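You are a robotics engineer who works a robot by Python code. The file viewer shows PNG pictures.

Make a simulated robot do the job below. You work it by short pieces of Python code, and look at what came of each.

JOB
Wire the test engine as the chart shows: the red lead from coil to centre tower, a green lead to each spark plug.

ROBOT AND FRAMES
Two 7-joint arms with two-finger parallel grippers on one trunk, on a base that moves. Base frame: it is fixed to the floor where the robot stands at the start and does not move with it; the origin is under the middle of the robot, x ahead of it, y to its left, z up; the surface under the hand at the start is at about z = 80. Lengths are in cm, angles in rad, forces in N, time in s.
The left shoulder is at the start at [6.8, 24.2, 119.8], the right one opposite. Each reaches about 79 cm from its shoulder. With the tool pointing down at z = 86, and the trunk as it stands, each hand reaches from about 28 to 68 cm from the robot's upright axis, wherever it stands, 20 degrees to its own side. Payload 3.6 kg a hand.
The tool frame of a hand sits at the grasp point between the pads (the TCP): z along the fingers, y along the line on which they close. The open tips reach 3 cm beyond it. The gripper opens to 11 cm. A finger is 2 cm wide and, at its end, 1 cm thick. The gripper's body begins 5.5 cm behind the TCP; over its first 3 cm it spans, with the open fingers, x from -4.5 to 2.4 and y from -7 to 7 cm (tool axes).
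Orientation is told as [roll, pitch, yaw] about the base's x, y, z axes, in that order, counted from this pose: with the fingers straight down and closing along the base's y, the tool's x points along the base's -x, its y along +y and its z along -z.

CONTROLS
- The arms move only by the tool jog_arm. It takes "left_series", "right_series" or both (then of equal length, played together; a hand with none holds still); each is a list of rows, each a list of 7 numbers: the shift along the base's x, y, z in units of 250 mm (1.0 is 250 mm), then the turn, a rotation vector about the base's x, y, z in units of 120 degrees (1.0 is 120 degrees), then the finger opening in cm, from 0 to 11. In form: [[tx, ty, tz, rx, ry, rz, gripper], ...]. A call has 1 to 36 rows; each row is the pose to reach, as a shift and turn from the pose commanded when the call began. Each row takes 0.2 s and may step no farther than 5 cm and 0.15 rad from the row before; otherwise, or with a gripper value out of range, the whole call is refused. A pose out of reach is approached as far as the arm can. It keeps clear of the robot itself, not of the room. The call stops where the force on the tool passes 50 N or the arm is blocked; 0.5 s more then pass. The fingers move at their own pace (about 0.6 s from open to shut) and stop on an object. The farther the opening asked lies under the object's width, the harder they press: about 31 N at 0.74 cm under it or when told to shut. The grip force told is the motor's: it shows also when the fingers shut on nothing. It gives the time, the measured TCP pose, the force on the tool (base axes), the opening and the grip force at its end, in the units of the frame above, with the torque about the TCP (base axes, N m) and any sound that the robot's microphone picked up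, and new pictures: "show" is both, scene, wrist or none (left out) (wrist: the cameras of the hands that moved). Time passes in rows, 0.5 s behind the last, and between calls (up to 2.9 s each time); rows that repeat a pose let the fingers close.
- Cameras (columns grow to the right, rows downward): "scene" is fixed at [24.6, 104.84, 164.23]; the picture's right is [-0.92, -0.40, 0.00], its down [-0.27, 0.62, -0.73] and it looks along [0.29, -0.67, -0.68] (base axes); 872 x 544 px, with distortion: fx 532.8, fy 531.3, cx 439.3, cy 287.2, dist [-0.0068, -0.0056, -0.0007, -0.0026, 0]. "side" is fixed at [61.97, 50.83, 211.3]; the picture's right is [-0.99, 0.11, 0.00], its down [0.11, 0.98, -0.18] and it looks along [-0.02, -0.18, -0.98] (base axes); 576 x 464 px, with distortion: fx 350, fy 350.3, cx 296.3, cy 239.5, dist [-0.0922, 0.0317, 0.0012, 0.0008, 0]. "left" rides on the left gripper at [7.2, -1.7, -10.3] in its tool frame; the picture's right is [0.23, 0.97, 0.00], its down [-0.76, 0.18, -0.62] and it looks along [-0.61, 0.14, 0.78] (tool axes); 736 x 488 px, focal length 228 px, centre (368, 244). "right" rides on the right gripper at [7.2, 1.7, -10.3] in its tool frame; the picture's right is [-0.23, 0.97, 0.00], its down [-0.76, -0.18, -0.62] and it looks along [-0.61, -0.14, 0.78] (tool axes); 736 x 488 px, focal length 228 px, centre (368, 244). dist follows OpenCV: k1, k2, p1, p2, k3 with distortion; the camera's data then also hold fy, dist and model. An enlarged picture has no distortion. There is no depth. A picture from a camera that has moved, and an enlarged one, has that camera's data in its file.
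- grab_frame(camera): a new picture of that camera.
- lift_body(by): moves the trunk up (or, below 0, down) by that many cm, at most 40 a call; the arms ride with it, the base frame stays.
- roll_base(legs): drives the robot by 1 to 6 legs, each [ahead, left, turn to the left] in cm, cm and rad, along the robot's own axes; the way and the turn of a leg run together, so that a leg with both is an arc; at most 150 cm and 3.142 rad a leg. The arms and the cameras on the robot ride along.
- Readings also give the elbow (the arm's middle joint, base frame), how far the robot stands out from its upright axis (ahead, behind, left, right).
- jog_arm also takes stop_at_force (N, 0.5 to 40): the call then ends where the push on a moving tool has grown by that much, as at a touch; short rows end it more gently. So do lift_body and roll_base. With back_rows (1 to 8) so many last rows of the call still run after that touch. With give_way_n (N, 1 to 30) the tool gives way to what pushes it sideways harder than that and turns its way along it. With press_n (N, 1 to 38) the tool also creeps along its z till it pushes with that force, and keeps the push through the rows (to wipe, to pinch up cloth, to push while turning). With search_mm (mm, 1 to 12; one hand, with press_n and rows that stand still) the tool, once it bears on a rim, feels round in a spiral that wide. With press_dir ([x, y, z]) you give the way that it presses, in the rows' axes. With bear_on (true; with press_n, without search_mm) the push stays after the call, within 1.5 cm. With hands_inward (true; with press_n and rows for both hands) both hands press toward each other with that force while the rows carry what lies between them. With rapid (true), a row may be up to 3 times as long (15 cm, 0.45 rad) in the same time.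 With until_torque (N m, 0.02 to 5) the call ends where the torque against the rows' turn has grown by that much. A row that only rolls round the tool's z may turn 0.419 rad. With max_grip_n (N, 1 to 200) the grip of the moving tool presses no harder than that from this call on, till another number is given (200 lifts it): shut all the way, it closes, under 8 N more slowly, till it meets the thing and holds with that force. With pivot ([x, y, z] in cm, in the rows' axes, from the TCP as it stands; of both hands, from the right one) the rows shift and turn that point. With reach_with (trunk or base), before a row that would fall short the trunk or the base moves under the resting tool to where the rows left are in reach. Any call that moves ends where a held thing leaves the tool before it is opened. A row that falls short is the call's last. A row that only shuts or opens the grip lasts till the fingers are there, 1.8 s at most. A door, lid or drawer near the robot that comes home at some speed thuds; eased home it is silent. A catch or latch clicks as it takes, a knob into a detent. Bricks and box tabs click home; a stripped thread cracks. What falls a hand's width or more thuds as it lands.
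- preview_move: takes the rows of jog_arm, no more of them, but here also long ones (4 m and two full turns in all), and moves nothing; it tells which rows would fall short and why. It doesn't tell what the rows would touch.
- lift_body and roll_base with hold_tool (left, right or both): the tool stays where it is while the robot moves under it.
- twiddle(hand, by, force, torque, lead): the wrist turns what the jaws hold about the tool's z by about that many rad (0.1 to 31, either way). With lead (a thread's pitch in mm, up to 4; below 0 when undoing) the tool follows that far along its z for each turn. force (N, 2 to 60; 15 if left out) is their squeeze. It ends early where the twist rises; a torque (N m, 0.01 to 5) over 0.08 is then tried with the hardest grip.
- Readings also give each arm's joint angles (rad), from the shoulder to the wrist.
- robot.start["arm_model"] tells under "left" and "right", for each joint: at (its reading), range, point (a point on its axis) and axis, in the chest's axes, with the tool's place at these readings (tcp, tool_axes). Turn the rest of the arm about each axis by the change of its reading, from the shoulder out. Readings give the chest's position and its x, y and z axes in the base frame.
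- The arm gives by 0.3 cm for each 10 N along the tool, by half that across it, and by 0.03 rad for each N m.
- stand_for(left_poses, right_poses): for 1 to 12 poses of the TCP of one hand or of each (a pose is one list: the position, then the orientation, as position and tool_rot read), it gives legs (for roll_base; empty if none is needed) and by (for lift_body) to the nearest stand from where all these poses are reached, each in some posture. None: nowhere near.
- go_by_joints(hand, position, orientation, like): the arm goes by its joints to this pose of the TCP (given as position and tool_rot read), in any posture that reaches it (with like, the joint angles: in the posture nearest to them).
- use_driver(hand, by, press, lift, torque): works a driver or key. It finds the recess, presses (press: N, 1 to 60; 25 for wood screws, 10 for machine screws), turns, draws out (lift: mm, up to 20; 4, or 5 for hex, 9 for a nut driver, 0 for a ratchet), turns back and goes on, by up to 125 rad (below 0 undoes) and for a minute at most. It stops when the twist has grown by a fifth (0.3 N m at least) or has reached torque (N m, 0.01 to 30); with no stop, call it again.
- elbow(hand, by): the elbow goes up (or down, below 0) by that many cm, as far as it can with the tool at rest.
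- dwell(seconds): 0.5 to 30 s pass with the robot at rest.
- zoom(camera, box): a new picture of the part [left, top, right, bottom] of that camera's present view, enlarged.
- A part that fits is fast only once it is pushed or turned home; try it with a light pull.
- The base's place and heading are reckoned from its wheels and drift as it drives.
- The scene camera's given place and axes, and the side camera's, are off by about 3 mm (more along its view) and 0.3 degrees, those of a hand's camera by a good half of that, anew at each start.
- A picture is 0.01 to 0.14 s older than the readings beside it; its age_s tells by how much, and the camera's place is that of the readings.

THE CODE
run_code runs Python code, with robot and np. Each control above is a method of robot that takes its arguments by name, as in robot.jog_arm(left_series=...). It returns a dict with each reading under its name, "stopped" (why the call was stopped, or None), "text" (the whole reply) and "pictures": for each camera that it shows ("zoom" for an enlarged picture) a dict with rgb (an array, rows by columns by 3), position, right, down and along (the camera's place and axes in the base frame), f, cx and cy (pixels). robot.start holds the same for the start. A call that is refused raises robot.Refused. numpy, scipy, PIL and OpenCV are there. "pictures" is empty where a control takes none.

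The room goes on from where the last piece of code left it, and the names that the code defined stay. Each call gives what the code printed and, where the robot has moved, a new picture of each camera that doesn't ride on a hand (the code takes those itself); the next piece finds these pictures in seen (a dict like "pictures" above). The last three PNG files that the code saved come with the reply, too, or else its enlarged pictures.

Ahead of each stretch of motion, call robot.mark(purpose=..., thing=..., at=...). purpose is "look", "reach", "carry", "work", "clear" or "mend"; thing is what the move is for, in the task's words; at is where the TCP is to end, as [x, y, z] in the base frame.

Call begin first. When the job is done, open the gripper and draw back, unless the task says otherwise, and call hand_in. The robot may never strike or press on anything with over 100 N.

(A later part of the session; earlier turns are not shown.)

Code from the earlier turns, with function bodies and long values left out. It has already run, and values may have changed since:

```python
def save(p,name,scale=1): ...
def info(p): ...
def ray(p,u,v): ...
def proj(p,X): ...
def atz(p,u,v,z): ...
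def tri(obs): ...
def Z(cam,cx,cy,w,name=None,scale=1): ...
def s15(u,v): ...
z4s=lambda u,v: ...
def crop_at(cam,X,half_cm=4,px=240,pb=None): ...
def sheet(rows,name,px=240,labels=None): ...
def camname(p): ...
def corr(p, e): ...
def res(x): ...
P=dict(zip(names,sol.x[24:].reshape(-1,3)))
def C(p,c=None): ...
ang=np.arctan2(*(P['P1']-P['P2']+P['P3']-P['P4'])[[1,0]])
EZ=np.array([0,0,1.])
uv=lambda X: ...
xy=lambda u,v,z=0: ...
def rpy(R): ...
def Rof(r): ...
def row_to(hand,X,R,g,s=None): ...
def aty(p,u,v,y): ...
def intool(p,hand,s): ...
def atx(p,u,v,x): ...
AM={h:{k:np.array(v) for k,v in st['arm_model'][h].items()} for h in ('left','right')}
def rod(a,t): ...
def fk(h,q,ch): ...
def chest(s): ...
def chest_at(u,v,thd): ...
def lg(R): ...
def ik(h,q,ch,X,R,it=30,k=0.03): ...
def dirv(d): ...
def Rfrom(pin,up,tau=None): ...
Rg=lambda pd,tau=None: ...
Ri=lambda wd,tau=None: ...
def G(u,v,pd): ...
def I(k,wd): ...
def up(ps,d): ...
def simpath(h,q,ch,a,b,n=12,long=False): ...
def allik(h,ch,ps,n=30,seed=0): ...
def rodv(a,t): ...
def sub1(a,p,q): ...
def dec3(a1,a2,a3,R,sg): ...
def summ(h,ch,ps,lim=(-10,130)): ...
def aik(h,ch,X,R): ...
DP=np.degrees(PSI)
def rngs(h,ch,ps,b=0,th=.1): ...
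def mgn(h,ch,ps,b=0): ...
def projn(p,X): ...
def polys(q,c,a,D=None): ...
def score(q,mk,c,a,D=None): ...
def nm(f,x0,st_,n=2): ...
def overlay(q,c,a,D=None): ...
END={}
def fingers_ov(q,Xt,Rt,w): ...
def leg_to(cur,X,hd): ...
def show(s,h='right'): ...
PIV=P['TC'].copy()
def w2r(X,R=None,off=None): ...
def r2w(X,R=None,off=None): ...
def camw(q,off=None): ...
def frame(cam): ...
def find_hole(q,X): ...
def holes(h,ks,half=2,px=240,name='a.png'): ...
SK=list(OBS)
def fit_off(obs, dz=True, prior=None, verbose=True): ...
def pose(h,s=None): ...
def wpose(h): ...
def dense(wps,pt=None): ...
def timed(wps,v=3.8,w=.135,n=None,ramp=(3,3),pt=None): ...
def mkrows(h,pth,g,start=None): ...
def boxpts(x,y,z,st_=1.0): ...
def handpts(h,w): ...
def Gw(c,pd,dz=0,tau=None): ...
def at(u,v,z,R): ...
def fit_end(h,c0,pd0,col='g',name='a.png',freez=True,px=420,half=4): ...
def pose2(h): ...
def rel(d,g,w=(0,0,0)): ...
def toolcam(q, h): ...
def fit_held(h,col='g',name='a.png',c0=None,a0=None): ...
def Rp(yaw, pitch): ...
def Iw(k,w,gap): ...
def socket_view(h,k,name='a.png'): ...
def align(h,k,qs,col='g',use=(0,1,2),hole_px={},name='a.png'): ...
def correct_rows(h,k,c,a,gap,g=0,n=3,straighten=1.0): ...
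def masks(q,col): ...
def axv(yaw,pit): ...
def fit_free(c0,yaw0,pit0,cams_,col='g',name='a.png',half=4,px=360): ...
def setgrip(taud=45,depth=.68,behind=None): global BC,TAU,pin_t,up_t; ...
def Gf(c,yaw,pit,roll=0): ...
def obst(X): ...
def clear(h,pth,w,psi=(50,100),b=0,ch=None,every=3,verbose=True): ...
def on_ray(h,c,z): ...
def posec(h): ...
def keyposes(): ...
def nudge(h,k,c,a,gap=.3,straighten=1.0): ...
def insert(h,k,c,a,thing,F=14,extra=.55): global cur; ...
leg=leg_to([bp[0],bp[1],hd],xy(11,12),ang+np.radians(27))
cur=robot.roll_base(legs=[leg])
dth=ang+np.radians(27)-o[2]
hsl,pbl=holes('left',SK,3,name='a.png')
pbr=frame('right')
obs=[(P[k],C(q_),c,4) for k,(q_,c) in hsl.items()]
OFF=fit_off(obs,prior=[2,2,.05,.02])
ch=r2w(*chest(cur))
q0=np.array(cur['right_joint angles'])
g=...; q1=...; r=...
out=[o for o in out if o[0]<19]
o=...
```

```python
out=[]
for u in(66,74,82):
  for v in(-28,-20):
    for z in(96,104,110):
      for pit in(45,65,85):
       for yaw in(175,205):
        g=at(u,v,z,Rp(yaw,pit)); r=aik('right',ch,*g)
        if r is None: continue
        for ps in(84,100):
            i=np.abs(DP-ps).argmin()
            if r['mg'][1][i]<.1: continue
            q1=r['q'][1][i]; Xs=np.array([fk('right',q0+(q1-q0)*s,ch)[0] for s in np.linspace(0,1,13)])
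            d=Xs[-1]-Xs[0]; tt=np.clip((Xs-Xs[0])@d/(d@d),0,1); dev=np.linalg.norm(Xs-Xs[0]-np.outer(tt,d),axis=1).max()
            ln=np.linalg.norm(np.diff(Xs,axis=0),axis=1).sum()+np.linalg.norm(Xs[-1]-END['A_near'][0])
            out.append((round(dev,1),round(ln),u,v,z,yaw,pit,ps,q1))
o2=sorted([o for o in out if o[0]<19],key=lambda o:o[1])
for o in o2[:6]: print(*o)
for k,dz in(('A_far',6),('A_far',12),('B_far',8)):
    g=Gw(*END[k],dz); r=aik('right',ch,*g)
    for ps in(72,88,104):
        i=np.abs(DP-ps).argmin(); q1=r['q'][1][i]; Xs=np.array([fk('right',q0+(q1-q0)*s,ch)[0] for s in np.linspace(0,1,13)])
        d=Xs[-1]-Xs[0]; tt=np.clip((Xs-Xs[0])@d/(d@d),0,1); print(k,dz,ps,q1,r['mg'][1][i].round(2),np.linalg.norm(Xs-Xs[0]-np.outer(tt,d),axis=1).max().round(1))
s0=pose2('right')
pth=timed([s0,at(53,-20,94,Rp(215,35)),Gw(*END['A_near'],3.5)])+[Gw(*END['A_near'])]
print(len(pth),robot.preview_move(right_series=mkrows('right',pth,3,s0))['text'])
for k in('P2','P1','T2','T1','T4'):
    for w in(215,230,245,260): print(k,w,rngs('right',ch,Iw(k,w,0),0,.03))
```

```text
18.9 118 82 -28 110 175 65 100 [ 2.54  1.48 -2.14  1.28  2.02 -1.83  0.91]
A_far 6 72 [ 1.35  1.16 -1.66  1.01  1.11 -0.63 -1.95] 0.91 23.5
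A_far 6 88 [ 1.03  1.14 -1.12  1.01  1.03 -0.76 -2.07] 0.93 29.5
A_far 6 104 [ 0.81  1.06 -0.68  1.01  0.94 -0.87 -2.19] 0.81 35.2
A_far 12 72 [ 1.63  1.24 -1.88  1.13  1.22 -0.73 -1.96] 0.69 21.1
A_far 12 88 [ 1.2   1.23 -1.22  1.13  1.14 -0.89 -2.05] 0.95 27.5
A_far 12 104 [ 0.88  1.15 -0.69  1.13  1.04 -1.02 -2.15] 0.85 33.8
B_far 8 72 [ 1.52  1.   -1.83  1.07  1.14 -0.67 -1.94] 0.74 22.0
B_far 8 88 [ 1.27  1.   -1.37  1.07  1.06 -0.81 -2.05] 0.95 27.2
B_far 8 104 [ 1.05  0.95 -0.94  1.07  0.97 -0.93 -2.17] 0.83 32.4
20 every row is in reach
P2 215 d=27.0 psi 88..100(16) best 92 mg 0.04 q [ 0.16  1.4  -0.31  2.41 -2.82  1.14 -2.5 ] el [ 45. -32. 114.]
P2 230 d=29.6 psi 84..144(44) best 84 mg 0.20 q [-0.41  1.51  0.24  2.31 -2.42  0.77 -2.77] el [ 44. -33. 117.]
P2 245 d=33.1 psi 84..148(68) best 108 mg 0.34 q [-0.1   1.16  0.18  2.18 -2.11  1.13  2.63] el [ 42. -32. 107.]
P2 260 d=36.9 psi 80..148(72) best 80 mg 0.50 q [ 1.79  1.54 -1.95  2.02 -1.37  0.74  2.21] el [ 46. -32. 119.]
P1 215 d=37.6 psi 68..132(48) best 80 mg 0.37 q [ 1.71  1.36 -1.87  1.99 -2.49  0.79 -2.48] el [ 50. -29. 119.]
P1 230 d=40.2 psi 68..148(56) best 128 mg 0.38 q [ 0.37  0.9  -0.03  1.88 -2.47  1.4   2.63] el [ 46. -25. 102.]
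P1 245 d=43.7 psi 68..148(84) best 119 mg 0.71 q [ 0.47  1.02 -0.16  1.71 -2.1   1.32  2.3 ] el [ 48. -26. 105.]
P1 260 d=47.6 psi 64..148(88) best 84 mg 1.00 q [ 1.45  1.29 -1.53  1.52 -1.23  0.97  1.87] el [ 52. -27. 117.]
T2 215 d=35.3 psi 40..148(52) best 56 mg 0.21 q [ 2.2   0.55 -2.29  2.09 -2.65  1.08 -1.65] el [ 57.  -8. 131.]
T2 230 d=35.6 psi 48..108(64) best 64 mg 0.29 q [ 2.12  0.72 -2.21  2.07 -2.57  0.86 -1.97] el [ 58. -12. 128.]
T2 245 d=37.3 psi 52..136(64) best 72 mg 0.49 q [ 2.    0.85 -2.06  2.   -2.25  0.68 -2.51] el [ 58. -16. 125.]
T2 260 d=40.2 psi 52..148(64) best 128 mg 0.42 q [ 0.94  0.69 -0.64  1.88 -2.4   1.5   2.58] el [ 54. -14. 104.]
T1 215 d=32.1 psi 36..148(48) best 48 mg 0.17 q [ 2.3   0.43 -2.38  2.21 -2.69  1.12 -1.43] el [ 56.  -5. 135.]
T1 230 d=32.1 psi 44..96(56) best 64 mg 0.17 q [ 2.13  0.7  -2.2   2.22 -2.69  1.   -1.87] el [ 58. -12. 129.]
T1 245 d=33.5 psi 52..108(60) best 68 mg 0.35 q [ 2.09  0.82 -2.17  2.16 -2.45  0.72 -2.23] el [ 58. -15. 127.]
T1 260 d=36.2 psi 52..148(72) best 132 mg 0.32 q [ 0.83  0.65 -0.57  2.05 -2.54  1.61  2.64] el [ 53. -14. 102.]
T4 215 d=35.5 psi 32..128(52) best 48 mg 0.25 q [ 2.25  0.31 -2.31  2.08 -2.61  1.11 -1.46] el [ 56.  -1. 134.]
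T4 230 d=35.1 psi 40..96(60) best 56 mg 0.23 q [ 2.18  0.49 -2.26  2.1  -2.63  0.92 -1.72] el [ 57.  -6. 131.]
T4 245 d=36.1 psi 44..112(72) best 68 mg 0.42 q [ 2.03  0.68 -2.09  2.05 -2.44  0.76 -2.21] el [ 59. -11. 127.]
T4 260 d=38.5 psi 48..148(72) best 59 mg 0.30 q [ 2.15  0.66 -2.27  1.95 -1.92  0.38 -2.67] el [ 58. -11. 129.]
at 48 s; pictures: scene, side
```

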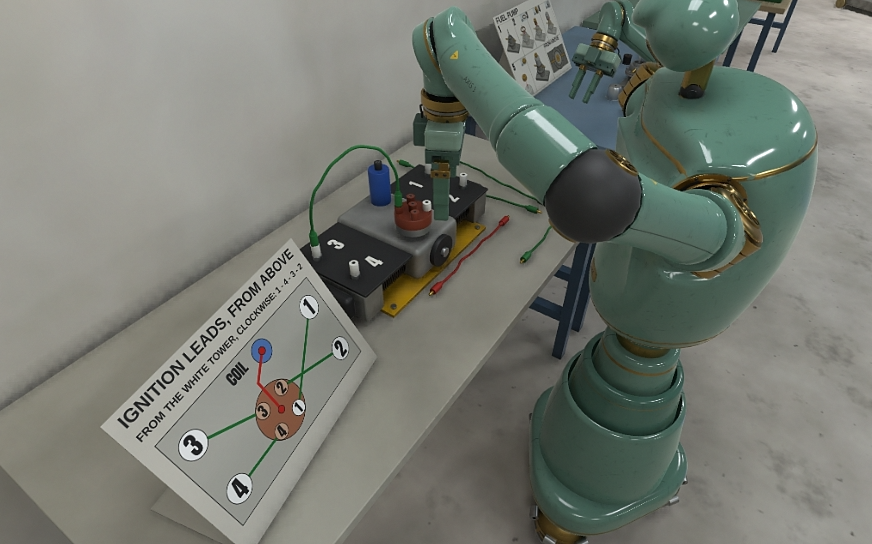

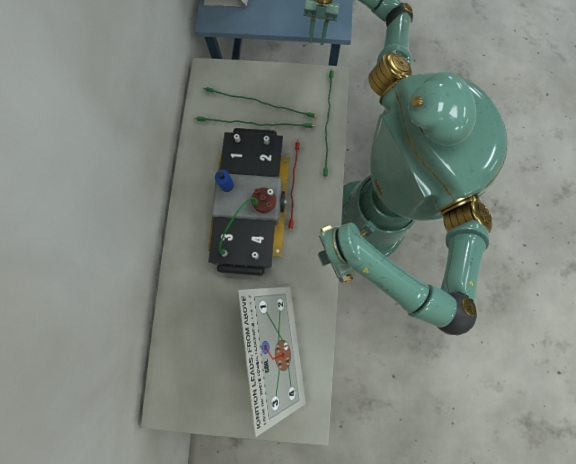

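```python
s0=pose2('right')
An=Gw(*END['A_near']); Af=Gf(xy(82,-14.5,81.5),-35,23)
chain=[at(53,-20,94,Rp(215,35)),up(An,3.5),An,at(52,-13.5,86,Rp(172,5)),at(59,-7,96,Rp(205,50)),Iw('P2',243,1.5),Iw('P2',243,-1.8),at(63,-4,103,Rp(243,90)),at(76,-15,100,Rp(300,45)),up(Af,3.5),Af,at(83,-12,98,Rp(-25,35)),at(80,2,109,Rp(60,55)),at(72,14,110,Rp(140,70)),at(67,23,106,Rp(200,88)),Iw('T2',205,1),Iw('T2',205,-1.8)]
print(robot.preview_move(right_series=mkrows('right',chain,3,s0))['text'])
q=np.array(cur['right_joint angles']); prev=s0
for ps in chain:
    q,e,pts=simpath('right',q,ch,prev,ps,8); prev=ps; print(uv(ps[0]).round(),q,round(e,2),uv(pts[3]).round())
```

```text
right hand would fall short: row 5, 6, 17 (row 5: joint 2, 7 at its end (1 is at the shoulder); short by 6.7 cm and 0.489 rad; another posture of the arm reaches the last pose; with reach_with the robot looks for a place from which the rows are in reach)
[ 53. -20.  97.] [ 2.07  1.98 -2.    2.29 -2.49  2.21  2.56] 0.0 [ 34. -37. 115.]
[ 53. -14.  87.] [ 1.73  1.34 -2.35  1.5  -1.46  1.87  2.94] 10.41 [ 50. -29. 118.]
[ 53. -14.  83.] [ 1.73  1.37 -2.35  1.52 -1.46  1.79  2.94] 8.3 [ 50. -29. 118.]
[ 54. -14.  88.] [ 1.73  1.3  -2.35  1.48 -1.47  1.87  2.94] 7.85 [ 51. -28. 118.]
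[59. -7. 99.] [ 2.82  1.95 -2.57  2.36 -2.55  2.17  2.94] 23.38 [ 40. -34. 110.]
[66.  2. 99.] [ 2.37  1.63 -2.47  2.21 -1.92  0.72  2.94] 3.55 [ 44. -34. 118.]
[66.  2. 96.] [ 2.24  1.58 -2.48  2.17 -1.93  0.56  3.  ] 0.21 [ 45. -33. 119.]
[ 62.  -6. 105.] [ 2.04  1.97 -1.88  2.3  -1.7   1.07  2.5 ] 0.0 [ 34. -37. 116.]
[ 76. -15. 103.] [ 1.87  1.35 -1.72  1.46 -2.17  1.94  1.  ] 0.0 [ 50. -29. 121.]
[ 81. -14.  88.] [ 1.52  1.19 -1.79  1.41 -2.36  1.3   1.13] 0.0 [ 53. -25. 117.]
[ 81. -14.  84.] [ 1.43  1.15 -1.79  1.34 -2.35  1.21  1.18] 0.0 [ 54. -24. 115.]
[ 83. -12. 101.] [ 1.81  1.17 -1.74  1.28 -2.18  1.71  0.52] 0.0 [ 54. -24. 121.]
[ 80.   3. 112.] [ 2.1   0.68 -2.01  0.95 -2.06  2.2  -1.14] 0.0 [ 58. -11. 129.]
[ 71.  15. 112.] [ 2.23  0.56 -2.02  1.6  -2.18  2.01 -1.71] 0.0 [ 57.  -8. 133.]
[ 65.  22. 108.] [ 2.16  0.62 -2.03  2.12 -2.57  1.52 -1.83] 0.0 [ 58.  -9. 131.]
[ 65.  25. 104.] [ 2.07  0.55 -2.09  2.06 -2.69  1.41 -1.75] 0.0 [ 58.  -7. 128.]
[ 65.  25. 101.] [ 2.03  0.53 -2.15  2.05 -2.75  1.37 -1.67] 0.0 [ 59.  -6. 127.]
at 48 s; pictures: scene, side
```

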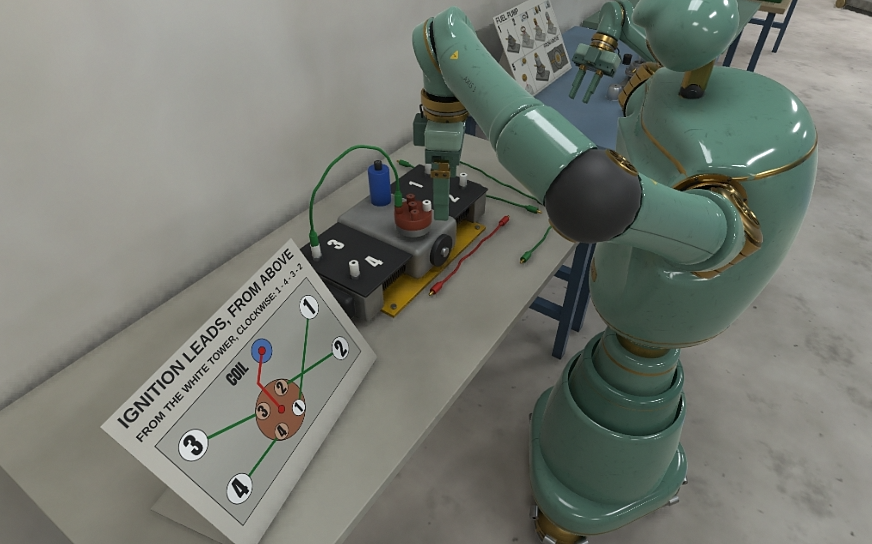

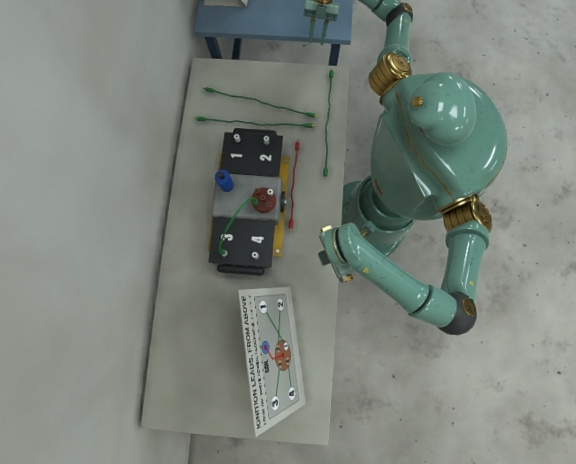

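```python
def wm(h,ps,b=0):
    r=aik(h,ch,*ps)
    if r is None: return -1,0
    lo,hi=AM[h]['range'].T; q=r['q'][b]; m=np.minimum(q-lo,hi-q)[:,3:].min(1); m[(r['mg'][b]==-1)|(DP<30)|(DP>140)]=-1
    return m.max(),DP[m.argmax()]
for pos in((54,-14,87),(62,-10,96)):
    print(pos)
    for pit in(0,20,45,70,90): print(pit,' '.join('%d:%.2f@%d'%(y,*wm('right',at(*pos,Rp(y,pit)))) for y in(170,185,200,215,230,245,260)))
for w in(140,155,170,185,200,230): print('T2',w,wm('right',Iw('T2',w,-1.8)),'T1',wm('right',Iw('T1',w,-1.8)))
tail=[at(63,-4,103,Rp(250,90)),at(76,-15,100,Rp(300,45)),up(Af,3.5),Af,at(83,-12,98,Rp(-25,35)),at(80,2,109,Rp(60,55)),at(72,14,110,Rp(130,70))]
for w2,wt in((245,170),(255,185),(255,155)):
    chain=[at(55,-20,92,Rp(215,25)),up(An,3.5),An,at(53,-14,86,Rp(185,3)),at(60,-12,95,Rp(225,25)),at(65,-2,99,Rp(w2,70)),Iw('P2',w2,1.5),Iw('P2',w2,-1.8)]+tail+[at(67,23,106,Rp(wt,88)),Iw('T2',wt,1),Iw('T2',wt,-1.8)]
    print(w2,wt,robot.preview_move(right_series=mkrows('right',chain,3,s0))['text'])
```

```text
(54, -14, 87)
0 170:0.10@100 185:0.20@92 200:0.27@88 215:0.36@80 230:0.36@76 245:0.40@68 260:0.36@59
20 170:0.33@56 185:0.17@52 200:0.18@100 215:0.27@92 230:0.32@84 245:0.30@72 260:0.23@56
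45 170:0.17@32 185:0.17@32 200:0.17@32 215:0.17@32 230:0.17@84 245:0.18@64 260:0.18@40
70 170:-1.00@0 185:-1.00@0 200:-1.00@0 215:0.06@44 230:0.14@36 245:0.22@32 260:0.30@32
90 170:-1.00@0 185:-1.00@0 200:0.01@32 215:0.12@32 230:0.24@32 245:0.37@32 260:0.50@32
(62, -10, 96)
0 170:0.13@92 185:0.26@80 200:0.37@68 215:0.46@64 230:0.55@59 245:0.59@56 260:0.58@52
20 170:0.18@68 185:0.15@104 200:0.28@96 215:0.37@88 230:0.48@84 245:0.54@76 260:0.45@36
45 170:0.36@32 185:0.36@32 200:0.18@48 215:0.25@108 230:0.37@96 245:0.37@32 260:0.37@32
70 170:0.02@32 185:0.03@32 200:0.07@32 215:0.13@32 230:0.22@32 245:0.31@32 260:0.41@32
90 170:-1.00@0 185:-1.00@0 200:-1.00@0 215:0.06@32 230:0.20@32 245:0.35@32 260:0.51@32
T2 140 (np.float64(0.9549308208995786), np.float64(32.0)) T1 (np.float64(0.9781360311239269), np.float64(32.0))
T2 155 (np.float64(0.8566482331844973), np.float64(32.0)) T1 (np.float64(0.8230060688267873), np.float64(32.0))
T2 170 (np.float64(0.7153883707976916), np.float64(32.0)) T1 (np.float64(0.6383935161367158), np.float64(32.0))
T2 185 (np.float64(0.5407708080073883), np.float64(32.0)) T1 (np.float64(0.48448596152513046), np.float64(32.0))
T2 200 (np.float64(0.3475912382977948), np.float64(32.0)) T1 (np.float64(0.3204640089186084), np.float64(32.0))
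T2 230 (np.float64(0.2278155175390557), np.float64(68.0)) T1 (np.float64(0.10577155444072872), np.float64(68.0))
245 170 right hand would fall short: row 16, 17, 18 (row 16: joint 1, 2 at its end (1 is at the shoulder); short by 11.3 cm and 1.012 rad; another posture of the arm reaches the last pose; with reach_with the robot looks for a place from which the rows are in reach)
255 185 right hand would fall short: row 15, 16, 17, 18 (row 15: joint 1, 2 at its end (1 is at the shoulder); short by 1.0 cm and 0.07 rad; another posture of the arm reaches the last pose; with reach_with the robot looks for a place from which the rows are in reach)
255 155 right hand would fall short: row 15, 16, 17, 18 (row 15: joint 1, 2 at its end (1 is at the shoulder); short by 1.0 cm and 0.07 rad; another posture of the arm reaches the last pose; with reach_with the robot looks for a place from which the rows are in reach)
at 48 s; pictures: scene, side
```

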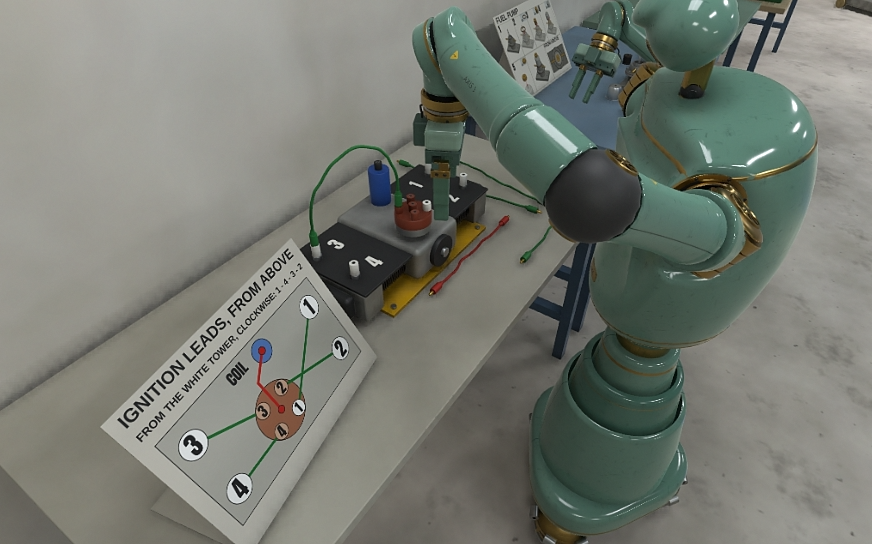

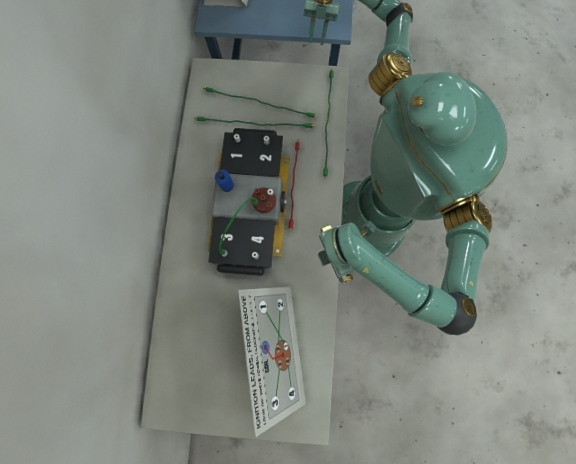

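```python
setgrip(45,.72)
s0=pose2('right'); cA=np.r_[END['A_far'][0][:2],81.0]; Af=Gw(cA,END['A_far'][1])
chain=[at(78,-24,97,Rp(325,30)),up(Af,3.5),Af,at(92,-22,88,Rp(-12,8)),at(77,-19,103,Rp(-15,50)),at(64,-16,114,Rp(-25,75)),at(57,-4,119,Rp(-70,75)),at(65,2,104,Rp(275,90)),Iw('P2',270,1),Iw('P2',270,-1.8)]
print(robot.preview_move(right_series=mkrows('right',chain,3,s0))['text'])
q=np.array(cur['right_joint angles']); prev=s0
for ps in chain:
    q,e,pts=simpath('right',q,ch,prev,ps,8); prev=ps; print(uv(ps[0]).round(),q,round(e,2),uv(pts[3]).round())
sl=pose2('left')
for wh in(120,140):
    chl=[at(48,18,106,Ri(wh)),at(52.5,8,98,Ri(wh)),at(56,20,106,Ri(155)),Iw('T2',170,1),Iw('T2',170,-1.8),Iw('TC',180,-1.8),Iw('T1',185,-1.8),Iw('T4',165,-1.8),Iw('P4',170,-1.8)]
    print(robot.preview_move(left_series=mkrows('left',chl,3,sl))['text'])
    q=np.array(cur['left_joint angles']); prev=sl
    for ps in chl:
        q,e,pts=simpath('left',q,ch,prev,ps,8); prev=ps; print(uv(ps[0]).round(),q,round(e,2),uv(pts[3]).round())
```

```text
every row is in reach
[ 78. -24. 100.] [ 1.89  1.51 -1.82  1.52 -2.29  1.66  0.63] 0.0 [ 47. -32. 120.]
[ 92. -22.  87.] [ 1.38  1.11 -1.82  0.93 -2.3   0.52  0.98] 0.0 [ 54. -23. 114.]
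[ 92. -22.  83.] [ 1.26  1.03 -1.77  0.8  -2.27  0.44  0.99] 0.0 [ 55. -21. 111.]
[ 91. -22.  90.] [ 1.48  1.2  -1.76  1.07 -2.17  0.78  0.66] 0.0 [ 53. -25. 116.]
[ 77. -19. 106.] [ 2.    1.3  -1.8   1.21 -2.19  2.12 -0.08] 0.0 [ 51. -28. 122.]
[ 65. -17. 116.] [ 2.71  1.38 -2.36  1.43 -2.22  2.81 -0.17] 1.8 [ 48. -30. 126.]
[ 58.  -5. 121.] [ 2.48  1.56 -1.73  1.98 -1.65  2.22  1.57] 0.0 [ 45. -33. 122.]
[ 65.  -0. 106.] [ 2.02  1.58 -1.9   1.94 -1.29  1.24  1.8 ] 0.0 [ 45. -33. 120.]
[67.  2. 99.] [ 1.76  1.5  -1.88  1.91 -1.23  0.92  1.88] 0.0 [ 47. -32. 119.]
[67.  2. 96.] [ 1.61  1.48 -1.81  1.89 -1.19  0.84  1.84] 0.0 [ 48. -31. 119.]
every row is in reach
[ 47.  20. 108.] [ 1.4   0.32 -1.23  2.12  1.67 -1.36  0.59] 0.0 [ 29.  56. 112.]
[ 51.  10. 100.] [ 1.26 -0.   -1.38  1.79  1.36 -1.25  0.54] 0.0 [ 33.  47. 107.]
[ 54.  21. 108.] [ 1.47  0.16 -1.31  2.01  1.32 -1.6   1.33] 0.0 [ 32.  53. 113.]
[ 65.  26. 104.] [ 1.43  0.07 -1.34  1.56  1.14 -1.43  1.23] 0.0 [ 33.  50. 112.]
[ 65.  26. 101.] [ 1.39  0.08 -1.38  1.55  1.08 -1.37  1.23] 0.0 [ 33.  50. 111.]
[ 63.  28. 101.] [ 1.38  0.12 -1.39  1.67  1.05 -1.57  1.52] 0.0 [ 32.  51. 110.]
[ 61.  26. 101.] [ 1.37  0.06 -1.42  1.73  1.07 -1.76  1.75] 0.0 [ 33.  49. 110.]
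[ 61.  31. 101.] [ 1.38  0.31 -1.38  1.79  1.14 -1.32  1.14] 0.0 [ 29.  56. 111.]
[65. 47. 96.] [ 1.32  0.5  -1.33  1.48  1.23 -0.98  0.65] 0.0 [ 24.  60. 110.]
every row is in reach
[ 46.  19. 108.] [ 1.56  0.28 -1.4   2.25  1.39 -1.42  1.23] 0.0 [ 30.  56. 116.]
[ 51.   9. 100.] [ 1.38 -0.05 -1.55  1.9   1.1  -1.35  1.21] 0.0 [ 34.  46. 110.]
[ 54.  21. 108.] [ 1.56  0.18 -1.39  2.01  1.32 -1.5   1.36] 0.0 [ 32.  53. 116.]
[ 65.  26. 104.] [ 1.49  0.09 -1.41  1.56  1.16 -1.37  1.27] 0.0 [ 33.  50. 114.]
[ 65.  26. 101.] [ 1.44  0.09 -1.44  1.55  1.09 -1.33  1.26] 0.0 [ 33.  50. 112.]
[ 63.  28. 101.] [ 1.43  0.12 -1.44  1.67  1.07 -1.53  1.54] 0.0 [ 32.  51. 112.]
[ 61.  26. 101.] [ 1.42  0.06 -1.46  1.73  1.08 -1.72  1.77] 0.0 [ 33.  50. 111.]
[ 61.  31. 101.] [ 1.42  0.31 -1.42  1.79  1.14 -1.29  1.16] 0.0 [ 29.  56. 112.]
[65. 47. 96.] [ 1.35  0.5  -1.37  1.48  1.23 -0.96  0.66] 0.0 [ 24.  60. 110.]
at 48 s; pictures: scene, side
```

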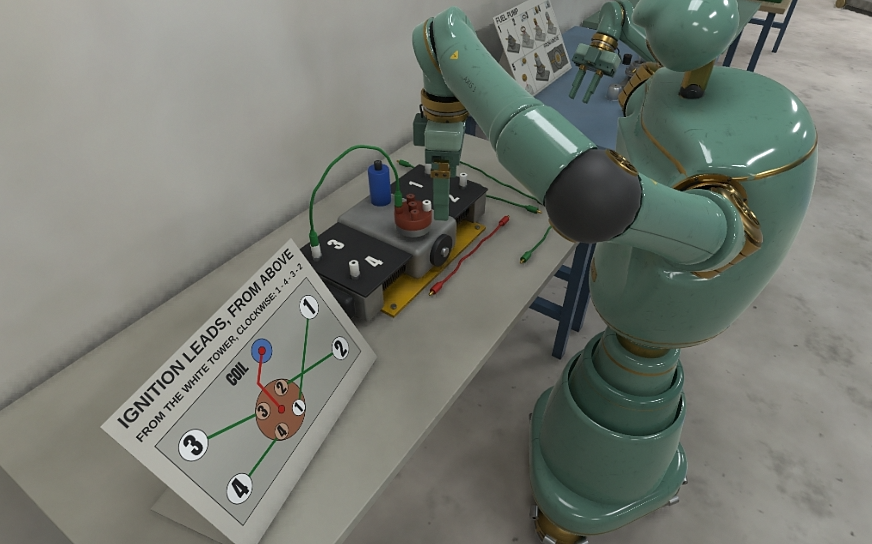

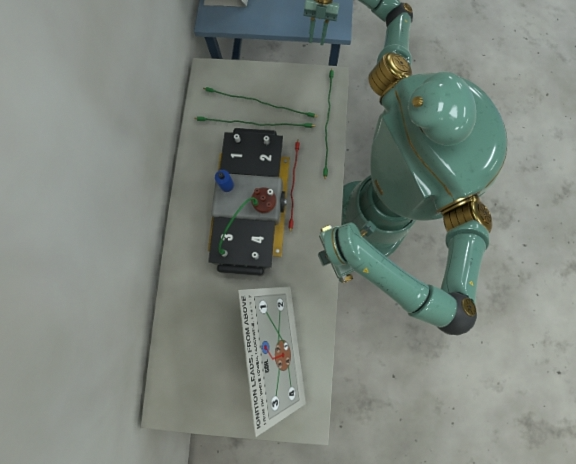

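```python
def go(h,wps,g,pre=[],v=3.8,w=.135,ramp=(3,3),check=True,wid=None,extra=[],**kw):
    global cur
    s0=pose2(h); pth=timed([s0]+wps,v=v,w=w,ramp=ramp)
    gg=np.linspace(g[0],g[1],len(pth)) if isinstance(g,tuple) else g
    ok=clear(h,pth,wid or max(float(np.min(gg)),1.6),b=0 if h=='right' else 1,verbose=False) or not check
    rows=pre+mkrows(h,pth,gg,s0); r=robot.preview_move(**{h+'_series':(rows+(mkrows(h,pth+extra,0,s0)[len(pth):] if extra else []))[:36]})['text']
    if not ok or 'every row' not in r: print('NOT RUN',ok,r); return False
    cur=robot.jog_arm(**{h+'_series':rows},**kw); show(cur,h)
    if cur.get('heard'): print('heard',cur['heard'])
    return not cur['stopped']
robot.mark(purpose='reach',thing='green lead for spark plug 2',at=w2r(Af[0]).tolist())
if go('right',[at(80,-24,96,Rp(328,25)),up(Af,3.5)],3.0):
    c1,pd1=fit_end('right',cA,END['A_far'][1])
```

```text
18 rows {'fing': (3.58, 'table', 17), 'body': (8.18, 'table', 17), 'cam': (12.16, 'wall', 17), 'wrist': (14.04, 'table', 17), 'fore': (14.84, 'table', 17)}
t 53.0 stop None | uv [ 94.06 -20.02  86.27] F [-0.2, -0.2, 0.7] w 2.95 gf 0.1 
 q [1.363, 1.105, -1.81, 0.927, -2.307, 0.517, 0.979] elbow [ 55.86 -21.72 113.63] chest [ 16.48  14.8  120.2 ]
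boot [ 94.16 -22.6   81.  ] -11.2 expected [ 94.22 -22.3   81.  ] -11.6
at 53 s; pictures: scene, side, a.png
```

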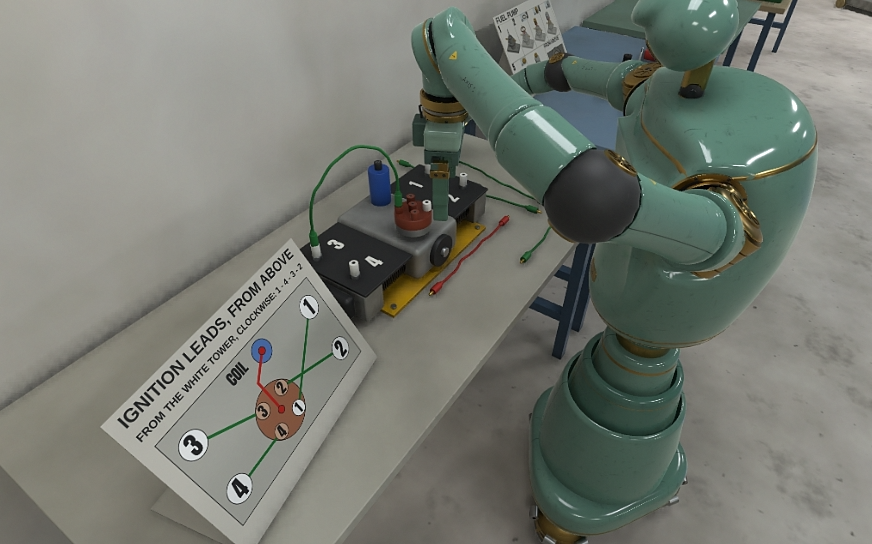

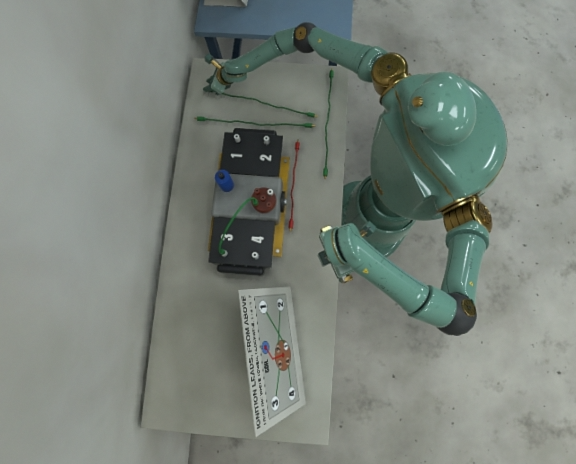

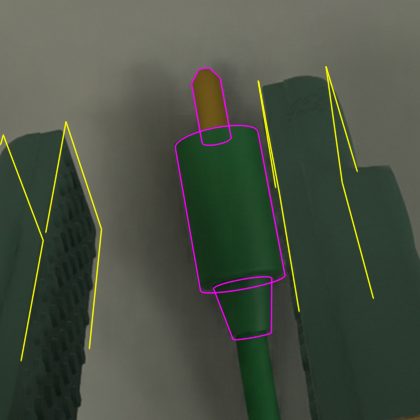

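```python
def grasp(h,g,open_=3.0,col='g',v=1.3):
    global cur
    s0=posec(h); s0[0][2]=pose2(h)[0][2]
    pth=timed([s0,g],v=v,ramp=(1,3)); rows=mkrows(h,pth,open_,s0); rows.append(rows[-1][:6]+[0.0])
    cur=robot.jog_arm(**{h+'_series':rows}); show(cur,h); print('at',uv(pose2(h)[0]),'aim',uv(g[0]))
    return fit_held(h,col)
hc,ha=grasp('right',Gw(c1,pd1))
```

```text
t 54.5 stop None | uv [ 94.13 -20.79  82.92] F [-0.2, -0.4, 0.1] w 1.53 gf 31.5 
 q [1.262, 1.031, -1.789, 0.78, -2.21, 0.4, 0.956] elbow [ 56.2  -20.18 111.5 ] chest [ 16.48  14.8  120.19]
at [ 92.46 -22.5   83.03] aim [ 92.41 -22.26  83.11]
held: along -0.11 side 0.04 up 0.09 | yaw 0.8 pitch -0.8 deg
at 55 s; pictures: scene, side, a.png
```

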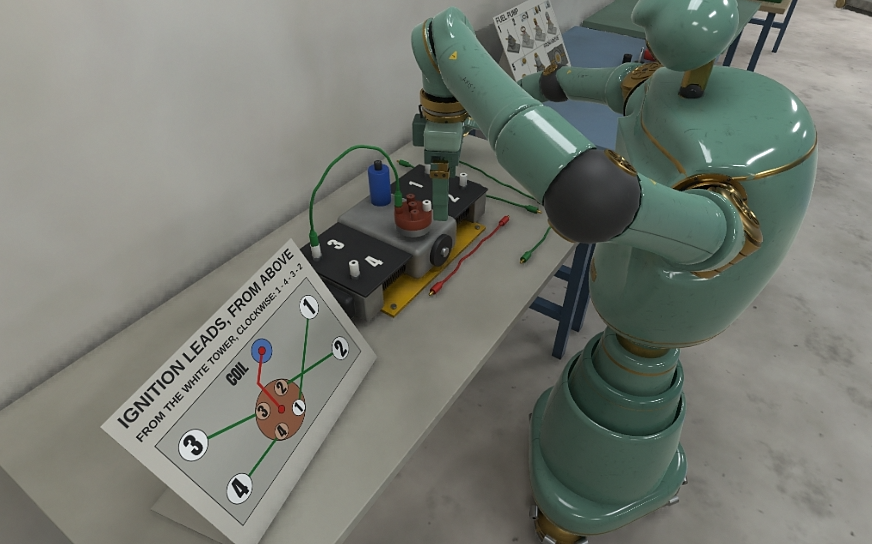

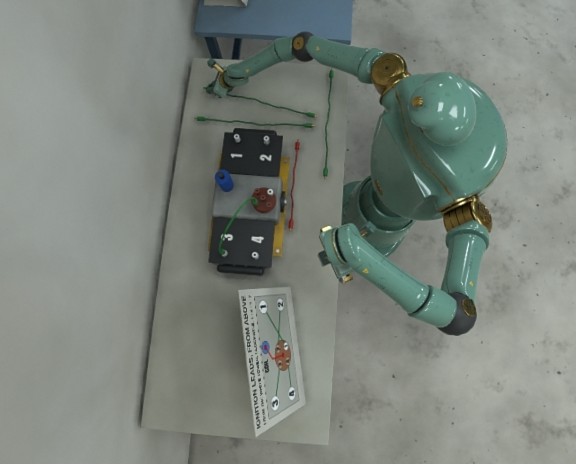

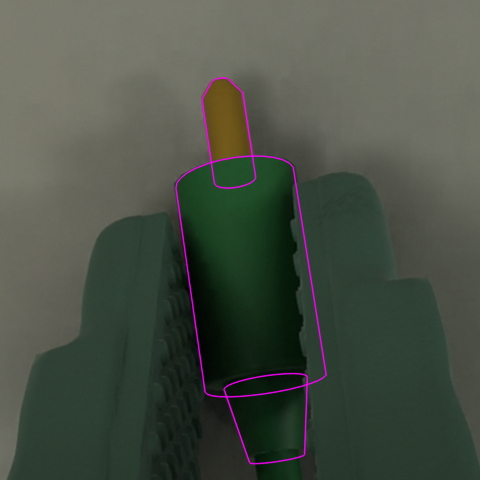

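```python
def go2(wr,gr_,wl,gl_,v=3.5,w=.135,ramp=(3,4),pre=None,run=True,check=True):
    global cur
    S0={h:pose2(h) for h in('right','left')}; W={'right':wr,'left':wl}; Gs={'right':gr_,'left':gl_}
    n=max(len(timed([S0[h]]+W[h],v=v,w=w,ramp=ramp)) for h in W); ser={}; ok=True; PT={}
    for h in W:
        PT[h]=pth=timed([S0[h]]+W[h],v=v,w=w,ramp=ramp,n=n); g=Gs[h]; gg=np.linspace(g[0],g[1],n) if isinstance(g,tuple) else g
        ok&=clear(h,pth,max(float(np.min(gg)),1.6),b=0 if h=='right' else 1,verbose=False); ser[h+'_series']=(pre[h] if pre else [])+mkrows(h,pth,gg,S0[h])
    from scipy.spatial import cKDTree
    hp={h:np.vstack([*handpts(h,3),boxpts((-4,4),(-4,4),(-23,-12),2)]) for h in W}
    dm=min(cKDTree(a[0]+hp['right']@a[1].T).query(b[0]+hp['left']@b[1].T)[0].min() for a,b in zip(PT['right'],PT['left'])); print('hand to hand',round(dm,1))
    r=robot.preview_move(**ser)['text']
    if (check and not ok) or dm<4 or 'every row' not in r or not run: print('NOT RUN',ok,r); return False
    cur=robot.jog_arm(**ser); show(cur); show(cur,'left')
    if cur.get('heard'): print('heard',cur['heard'])
    return not cur['stopped']
H=at(57.5,-4.5,123,Rp(-70,75))
robot.mark(purpose='carry',thing='green lead for spark plug 2',at=w2r(H[0]).tolist())
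if go2([at(92.5,-22,87,Rp(-12,6)),at(79,-19,103,Rp(-14,42)),at(65,-16,115,Rp(-28,62)),H],0,[at(46,17,102,Ri(130))],(11,5)):
    save(frame('left'),'a.png',1.3); t=Z('side',285,140,160,'b.png',1.5); t2=Z('scene',500,130,260,'c.png')
```

```text
22 rows {'fing': (1.08, 'table', 0), 'body': (5.8, 'table', 0), 'cam': (12.14, 'wall', 0), 'wrist': (11.73, 'table', 0), 'fore': (12.53, 'table', 0)}
22 rows {'fing': (14.37, 'pulley', 21), 'body': (18.43, 'T1', 21), 'cam': (23.95, 'table', 21), 'wrist': (26.52, 'T4', 21), 'fore': (27.32, 'T4', 21)}
hand to hand 28.9
NOT RUN True right hand would fall short: row 16 (row 16: joint 1, 6 at its end (1 is at the shoulder); short by 2.2 cm and 0.087 rad; another posture of the arm reaches the last pose; with reach_with the robot looks for a place from which the rows are in reach)
at 55 s; pictures: scene, side
```

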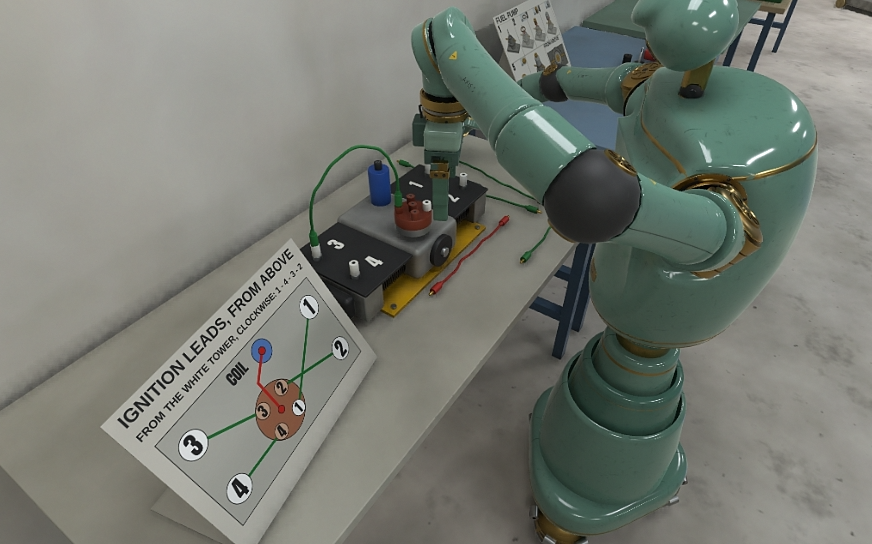

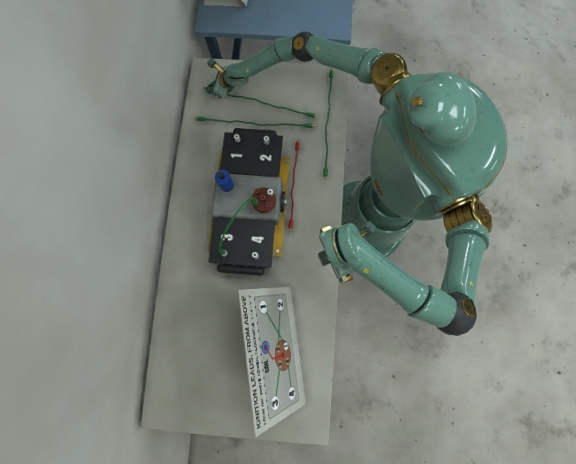

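```python
H=at(57,-4.5,121.5,Rp(-74,77))
robot.mark(purpose='carry',thing='green lead for spark plug 2',at=w2r(H[0]).tolist())
if go2([at(92.5,-22,87,Rp(-12,6)),at(79,-21,102,Rp(-22,42)),at(65,-17.5,113,Rp(-48,66)),H],0,[at(46,17,102,Ri(130))],(11,5),v=3.2):
    save(frame('left'),'a.png',1.3); t=Z('side',285,140,160,'b.png',1.5); t2=Z('scene',500,130,260,'c.png')
```

```text
22 rows {'fing': (1.0, 'table', 0), 'body': (5.7, 'table', 0), 'cam': (12.13, 'wall', 1), 'wrist': (11.64, 'table', 0), 'fore': (12.43, 'table', 0)}
22 rows {'fing': (14.37, 'pulley', 21), 'body': (18.43, 'T1', 21), 'cam': (23.95, 'table', 21), 'wrist': (26.52, 'T4', 21), 'fore': (27.32, 'T4', 21)}
hand to hand 27.9
NOT RUN True right hand would fall short: row 16 (row 16: joint 1, 6 at its end (1 is at the shoulder); short by 1.1 cm and 0.035 rad; another posture of the arm reaches the last pose; with reach_with the robot looks for a place from which the rows are in reach)
at 55 s; pictures: scene, side
```

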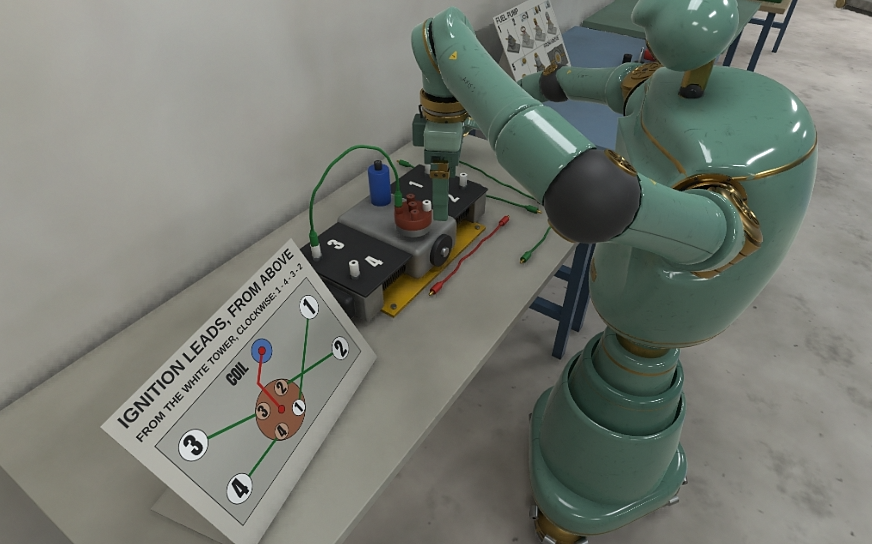

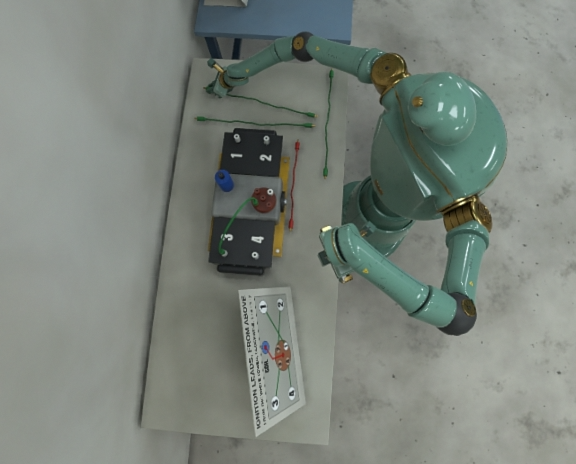

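```python
s0=pose2('right')
VAR=[]
for mid in((61,-23,109,-62,78),(64,-20,110,-60,75),(62,-22,109,-50,75)):
  for fin in((56,-4,120,-80,80),(57,-4,120,-72,80)):
    wps=[at(92.5,-22,87,Rp(-12,6)),at(78,-22.5,100,Rp(-27,45)),at(*mid[:3],Rp(*mid[3:])),at(*fin[:3],Rp(*fin[3:]))]
    pth=timed([s0]+wps,v=3.2,ramp=(3,4)); VAR.append(wps)
    print(mid,fin,len(pth),robot.preview_move(right_series=mkrows('right',pth+[at(65,2,104,Rp(275,90)),Iw('P2',270,1),Iw('P2',270,-1.8)],0,s0))['text'][:150])
q=np.array(cur['right_joint angles']); prev=s0
for ps in VAR[0]:
    q,e,pts=simpath('right',q,ch,prev,ps,8); prev=ps; print(uv(ps[0]).round(),q,round(e,2),uv(pts[3]).round())
```

```text
(61, -23, 109, -62, 78) (56, -4, 120, -80, 80) 24 every row is in reach
(61, -23, 109, -62, 78) (57, -4, 120, -72, 80) 24 every row is in reach
(64, -20, 110, -60, 75) (56, -4, 120, -80, 80) 23 every row is in reach
(64, -20, 110, -60, 75) (57, -4, 120, -72, 80) 23 every row is in reach
(62, -22, 109, -50, 75) (56, -4, 120, -80, 80) 23 every row is in reach
(62, -22, 109, -50, 75) (57, -4, 120, -72, 80) 23 every row is in reach
[ 91. -22.  89.] [ 1.45  1.18 -1.78  1.05 -2.2   0.71  0.74] 0.0 [ 53. -25. 116.]
[ 78. -23. 103.] [ 1.9   1.37 -1.75  1.22 -2.17  1.94  0.17] 0.0 [ 50. -29. 121.]
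[ 62. -24. 111.] [ 1.95  1.8  -1.51  1.52 -2.12  2.61  0.41] 0.0 [ 39. -36. 119.]
[ 56.  -6. 122.] [ 2.24  1.64 -1.43  2.05 -1.56  2.1   1.81] 0.0 [ 43. -34. 120.]
at 55 s; pictures: scene, side
```

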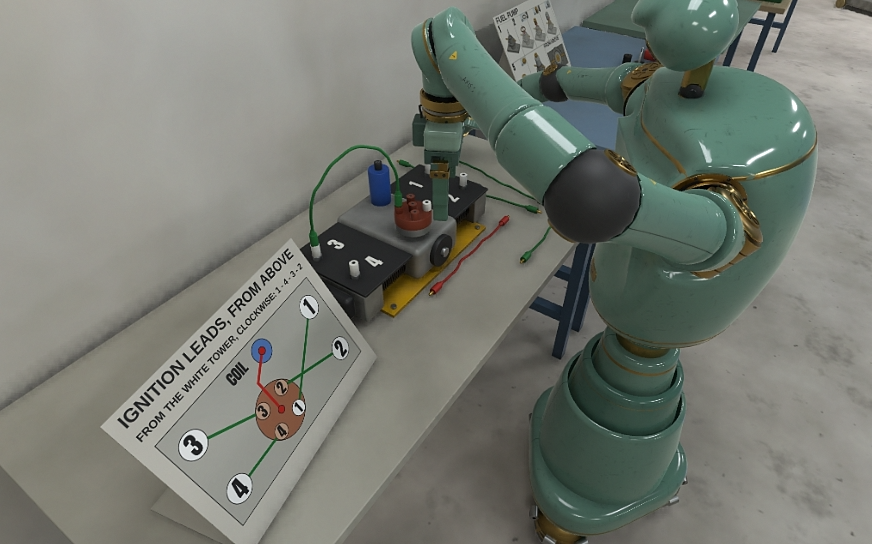

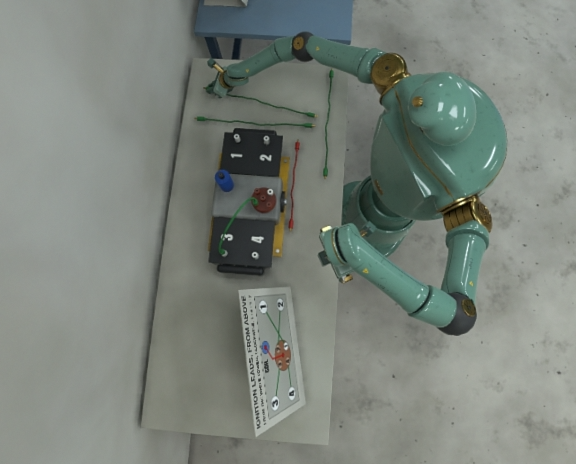

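```python
H=at(55,-4,120,Rp(-80,80))
robot.mark(purpose='carry',thing='green lead for spark plug 2',at=w2r(H[0]).tolist())
for wr in ([at(92.5,-22,87,Rp(-12,6)),at(78,-22.5,100,Rp(-27,45)),at(62,-22,109,Rp(-50,75)),at(56.5,-15,116,Rp(-70,80)),H],VAR[4]):
    t0=cur['clock']; go2(wr,0,[at(46,17,101,Ri(130))],(11,5),v=3.2)
    if cur['clock']!=t0: break
save(frame('left'),'a.png',1.3); t=Z('side',285,140,160,'b.png',1.5); t2=Z('scene',500,130,260,'c.png')
```

```text
24 rows {'fing': (0.99, 'table', 0), 'body': (5.68, 'table', 0), 'cam': (12.12, 'wall', 1), 'wrist': (11.61, 'table', 0), 'fore': (12.4, 'table', 0)}
24 rows {'fing': (13.64, 'pulley', 23), 'body': (17.92, 'T1', 23), 'cam': (22.95, 'table', 23), 'wrist': (25.94, 'T4', 23), 'fore': (26.73, 'T4', 23)}
hand to hand 26.3
t 59.9 stop None | uv [ 56.49  -4.68 122.12] F [-0.1, 0.4, -0.8] w 1.55 gf 30.6 
 q [2.519, 1.672, -1.662, 2.094, -1.581, 2.136, 1.838] elbow [ 44.33 -32.89 119.3 ] chest [ 16.56  14.69 120.07]
t 59.9 stop None | uv [ 45.42  19.53 102.56] F [-0.8, 0.4, 1.0] w 5.0 gf 0.1 
 q [1.398, 0.325, -1.452, 2.255, 1.295, -1.292, 0.965] elbow [ 28.93  56.97 111.13] chest [ 16.56  14.69 120.07]
at 61 s; pictures: scene, side, a.png, b.png, c.png
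```

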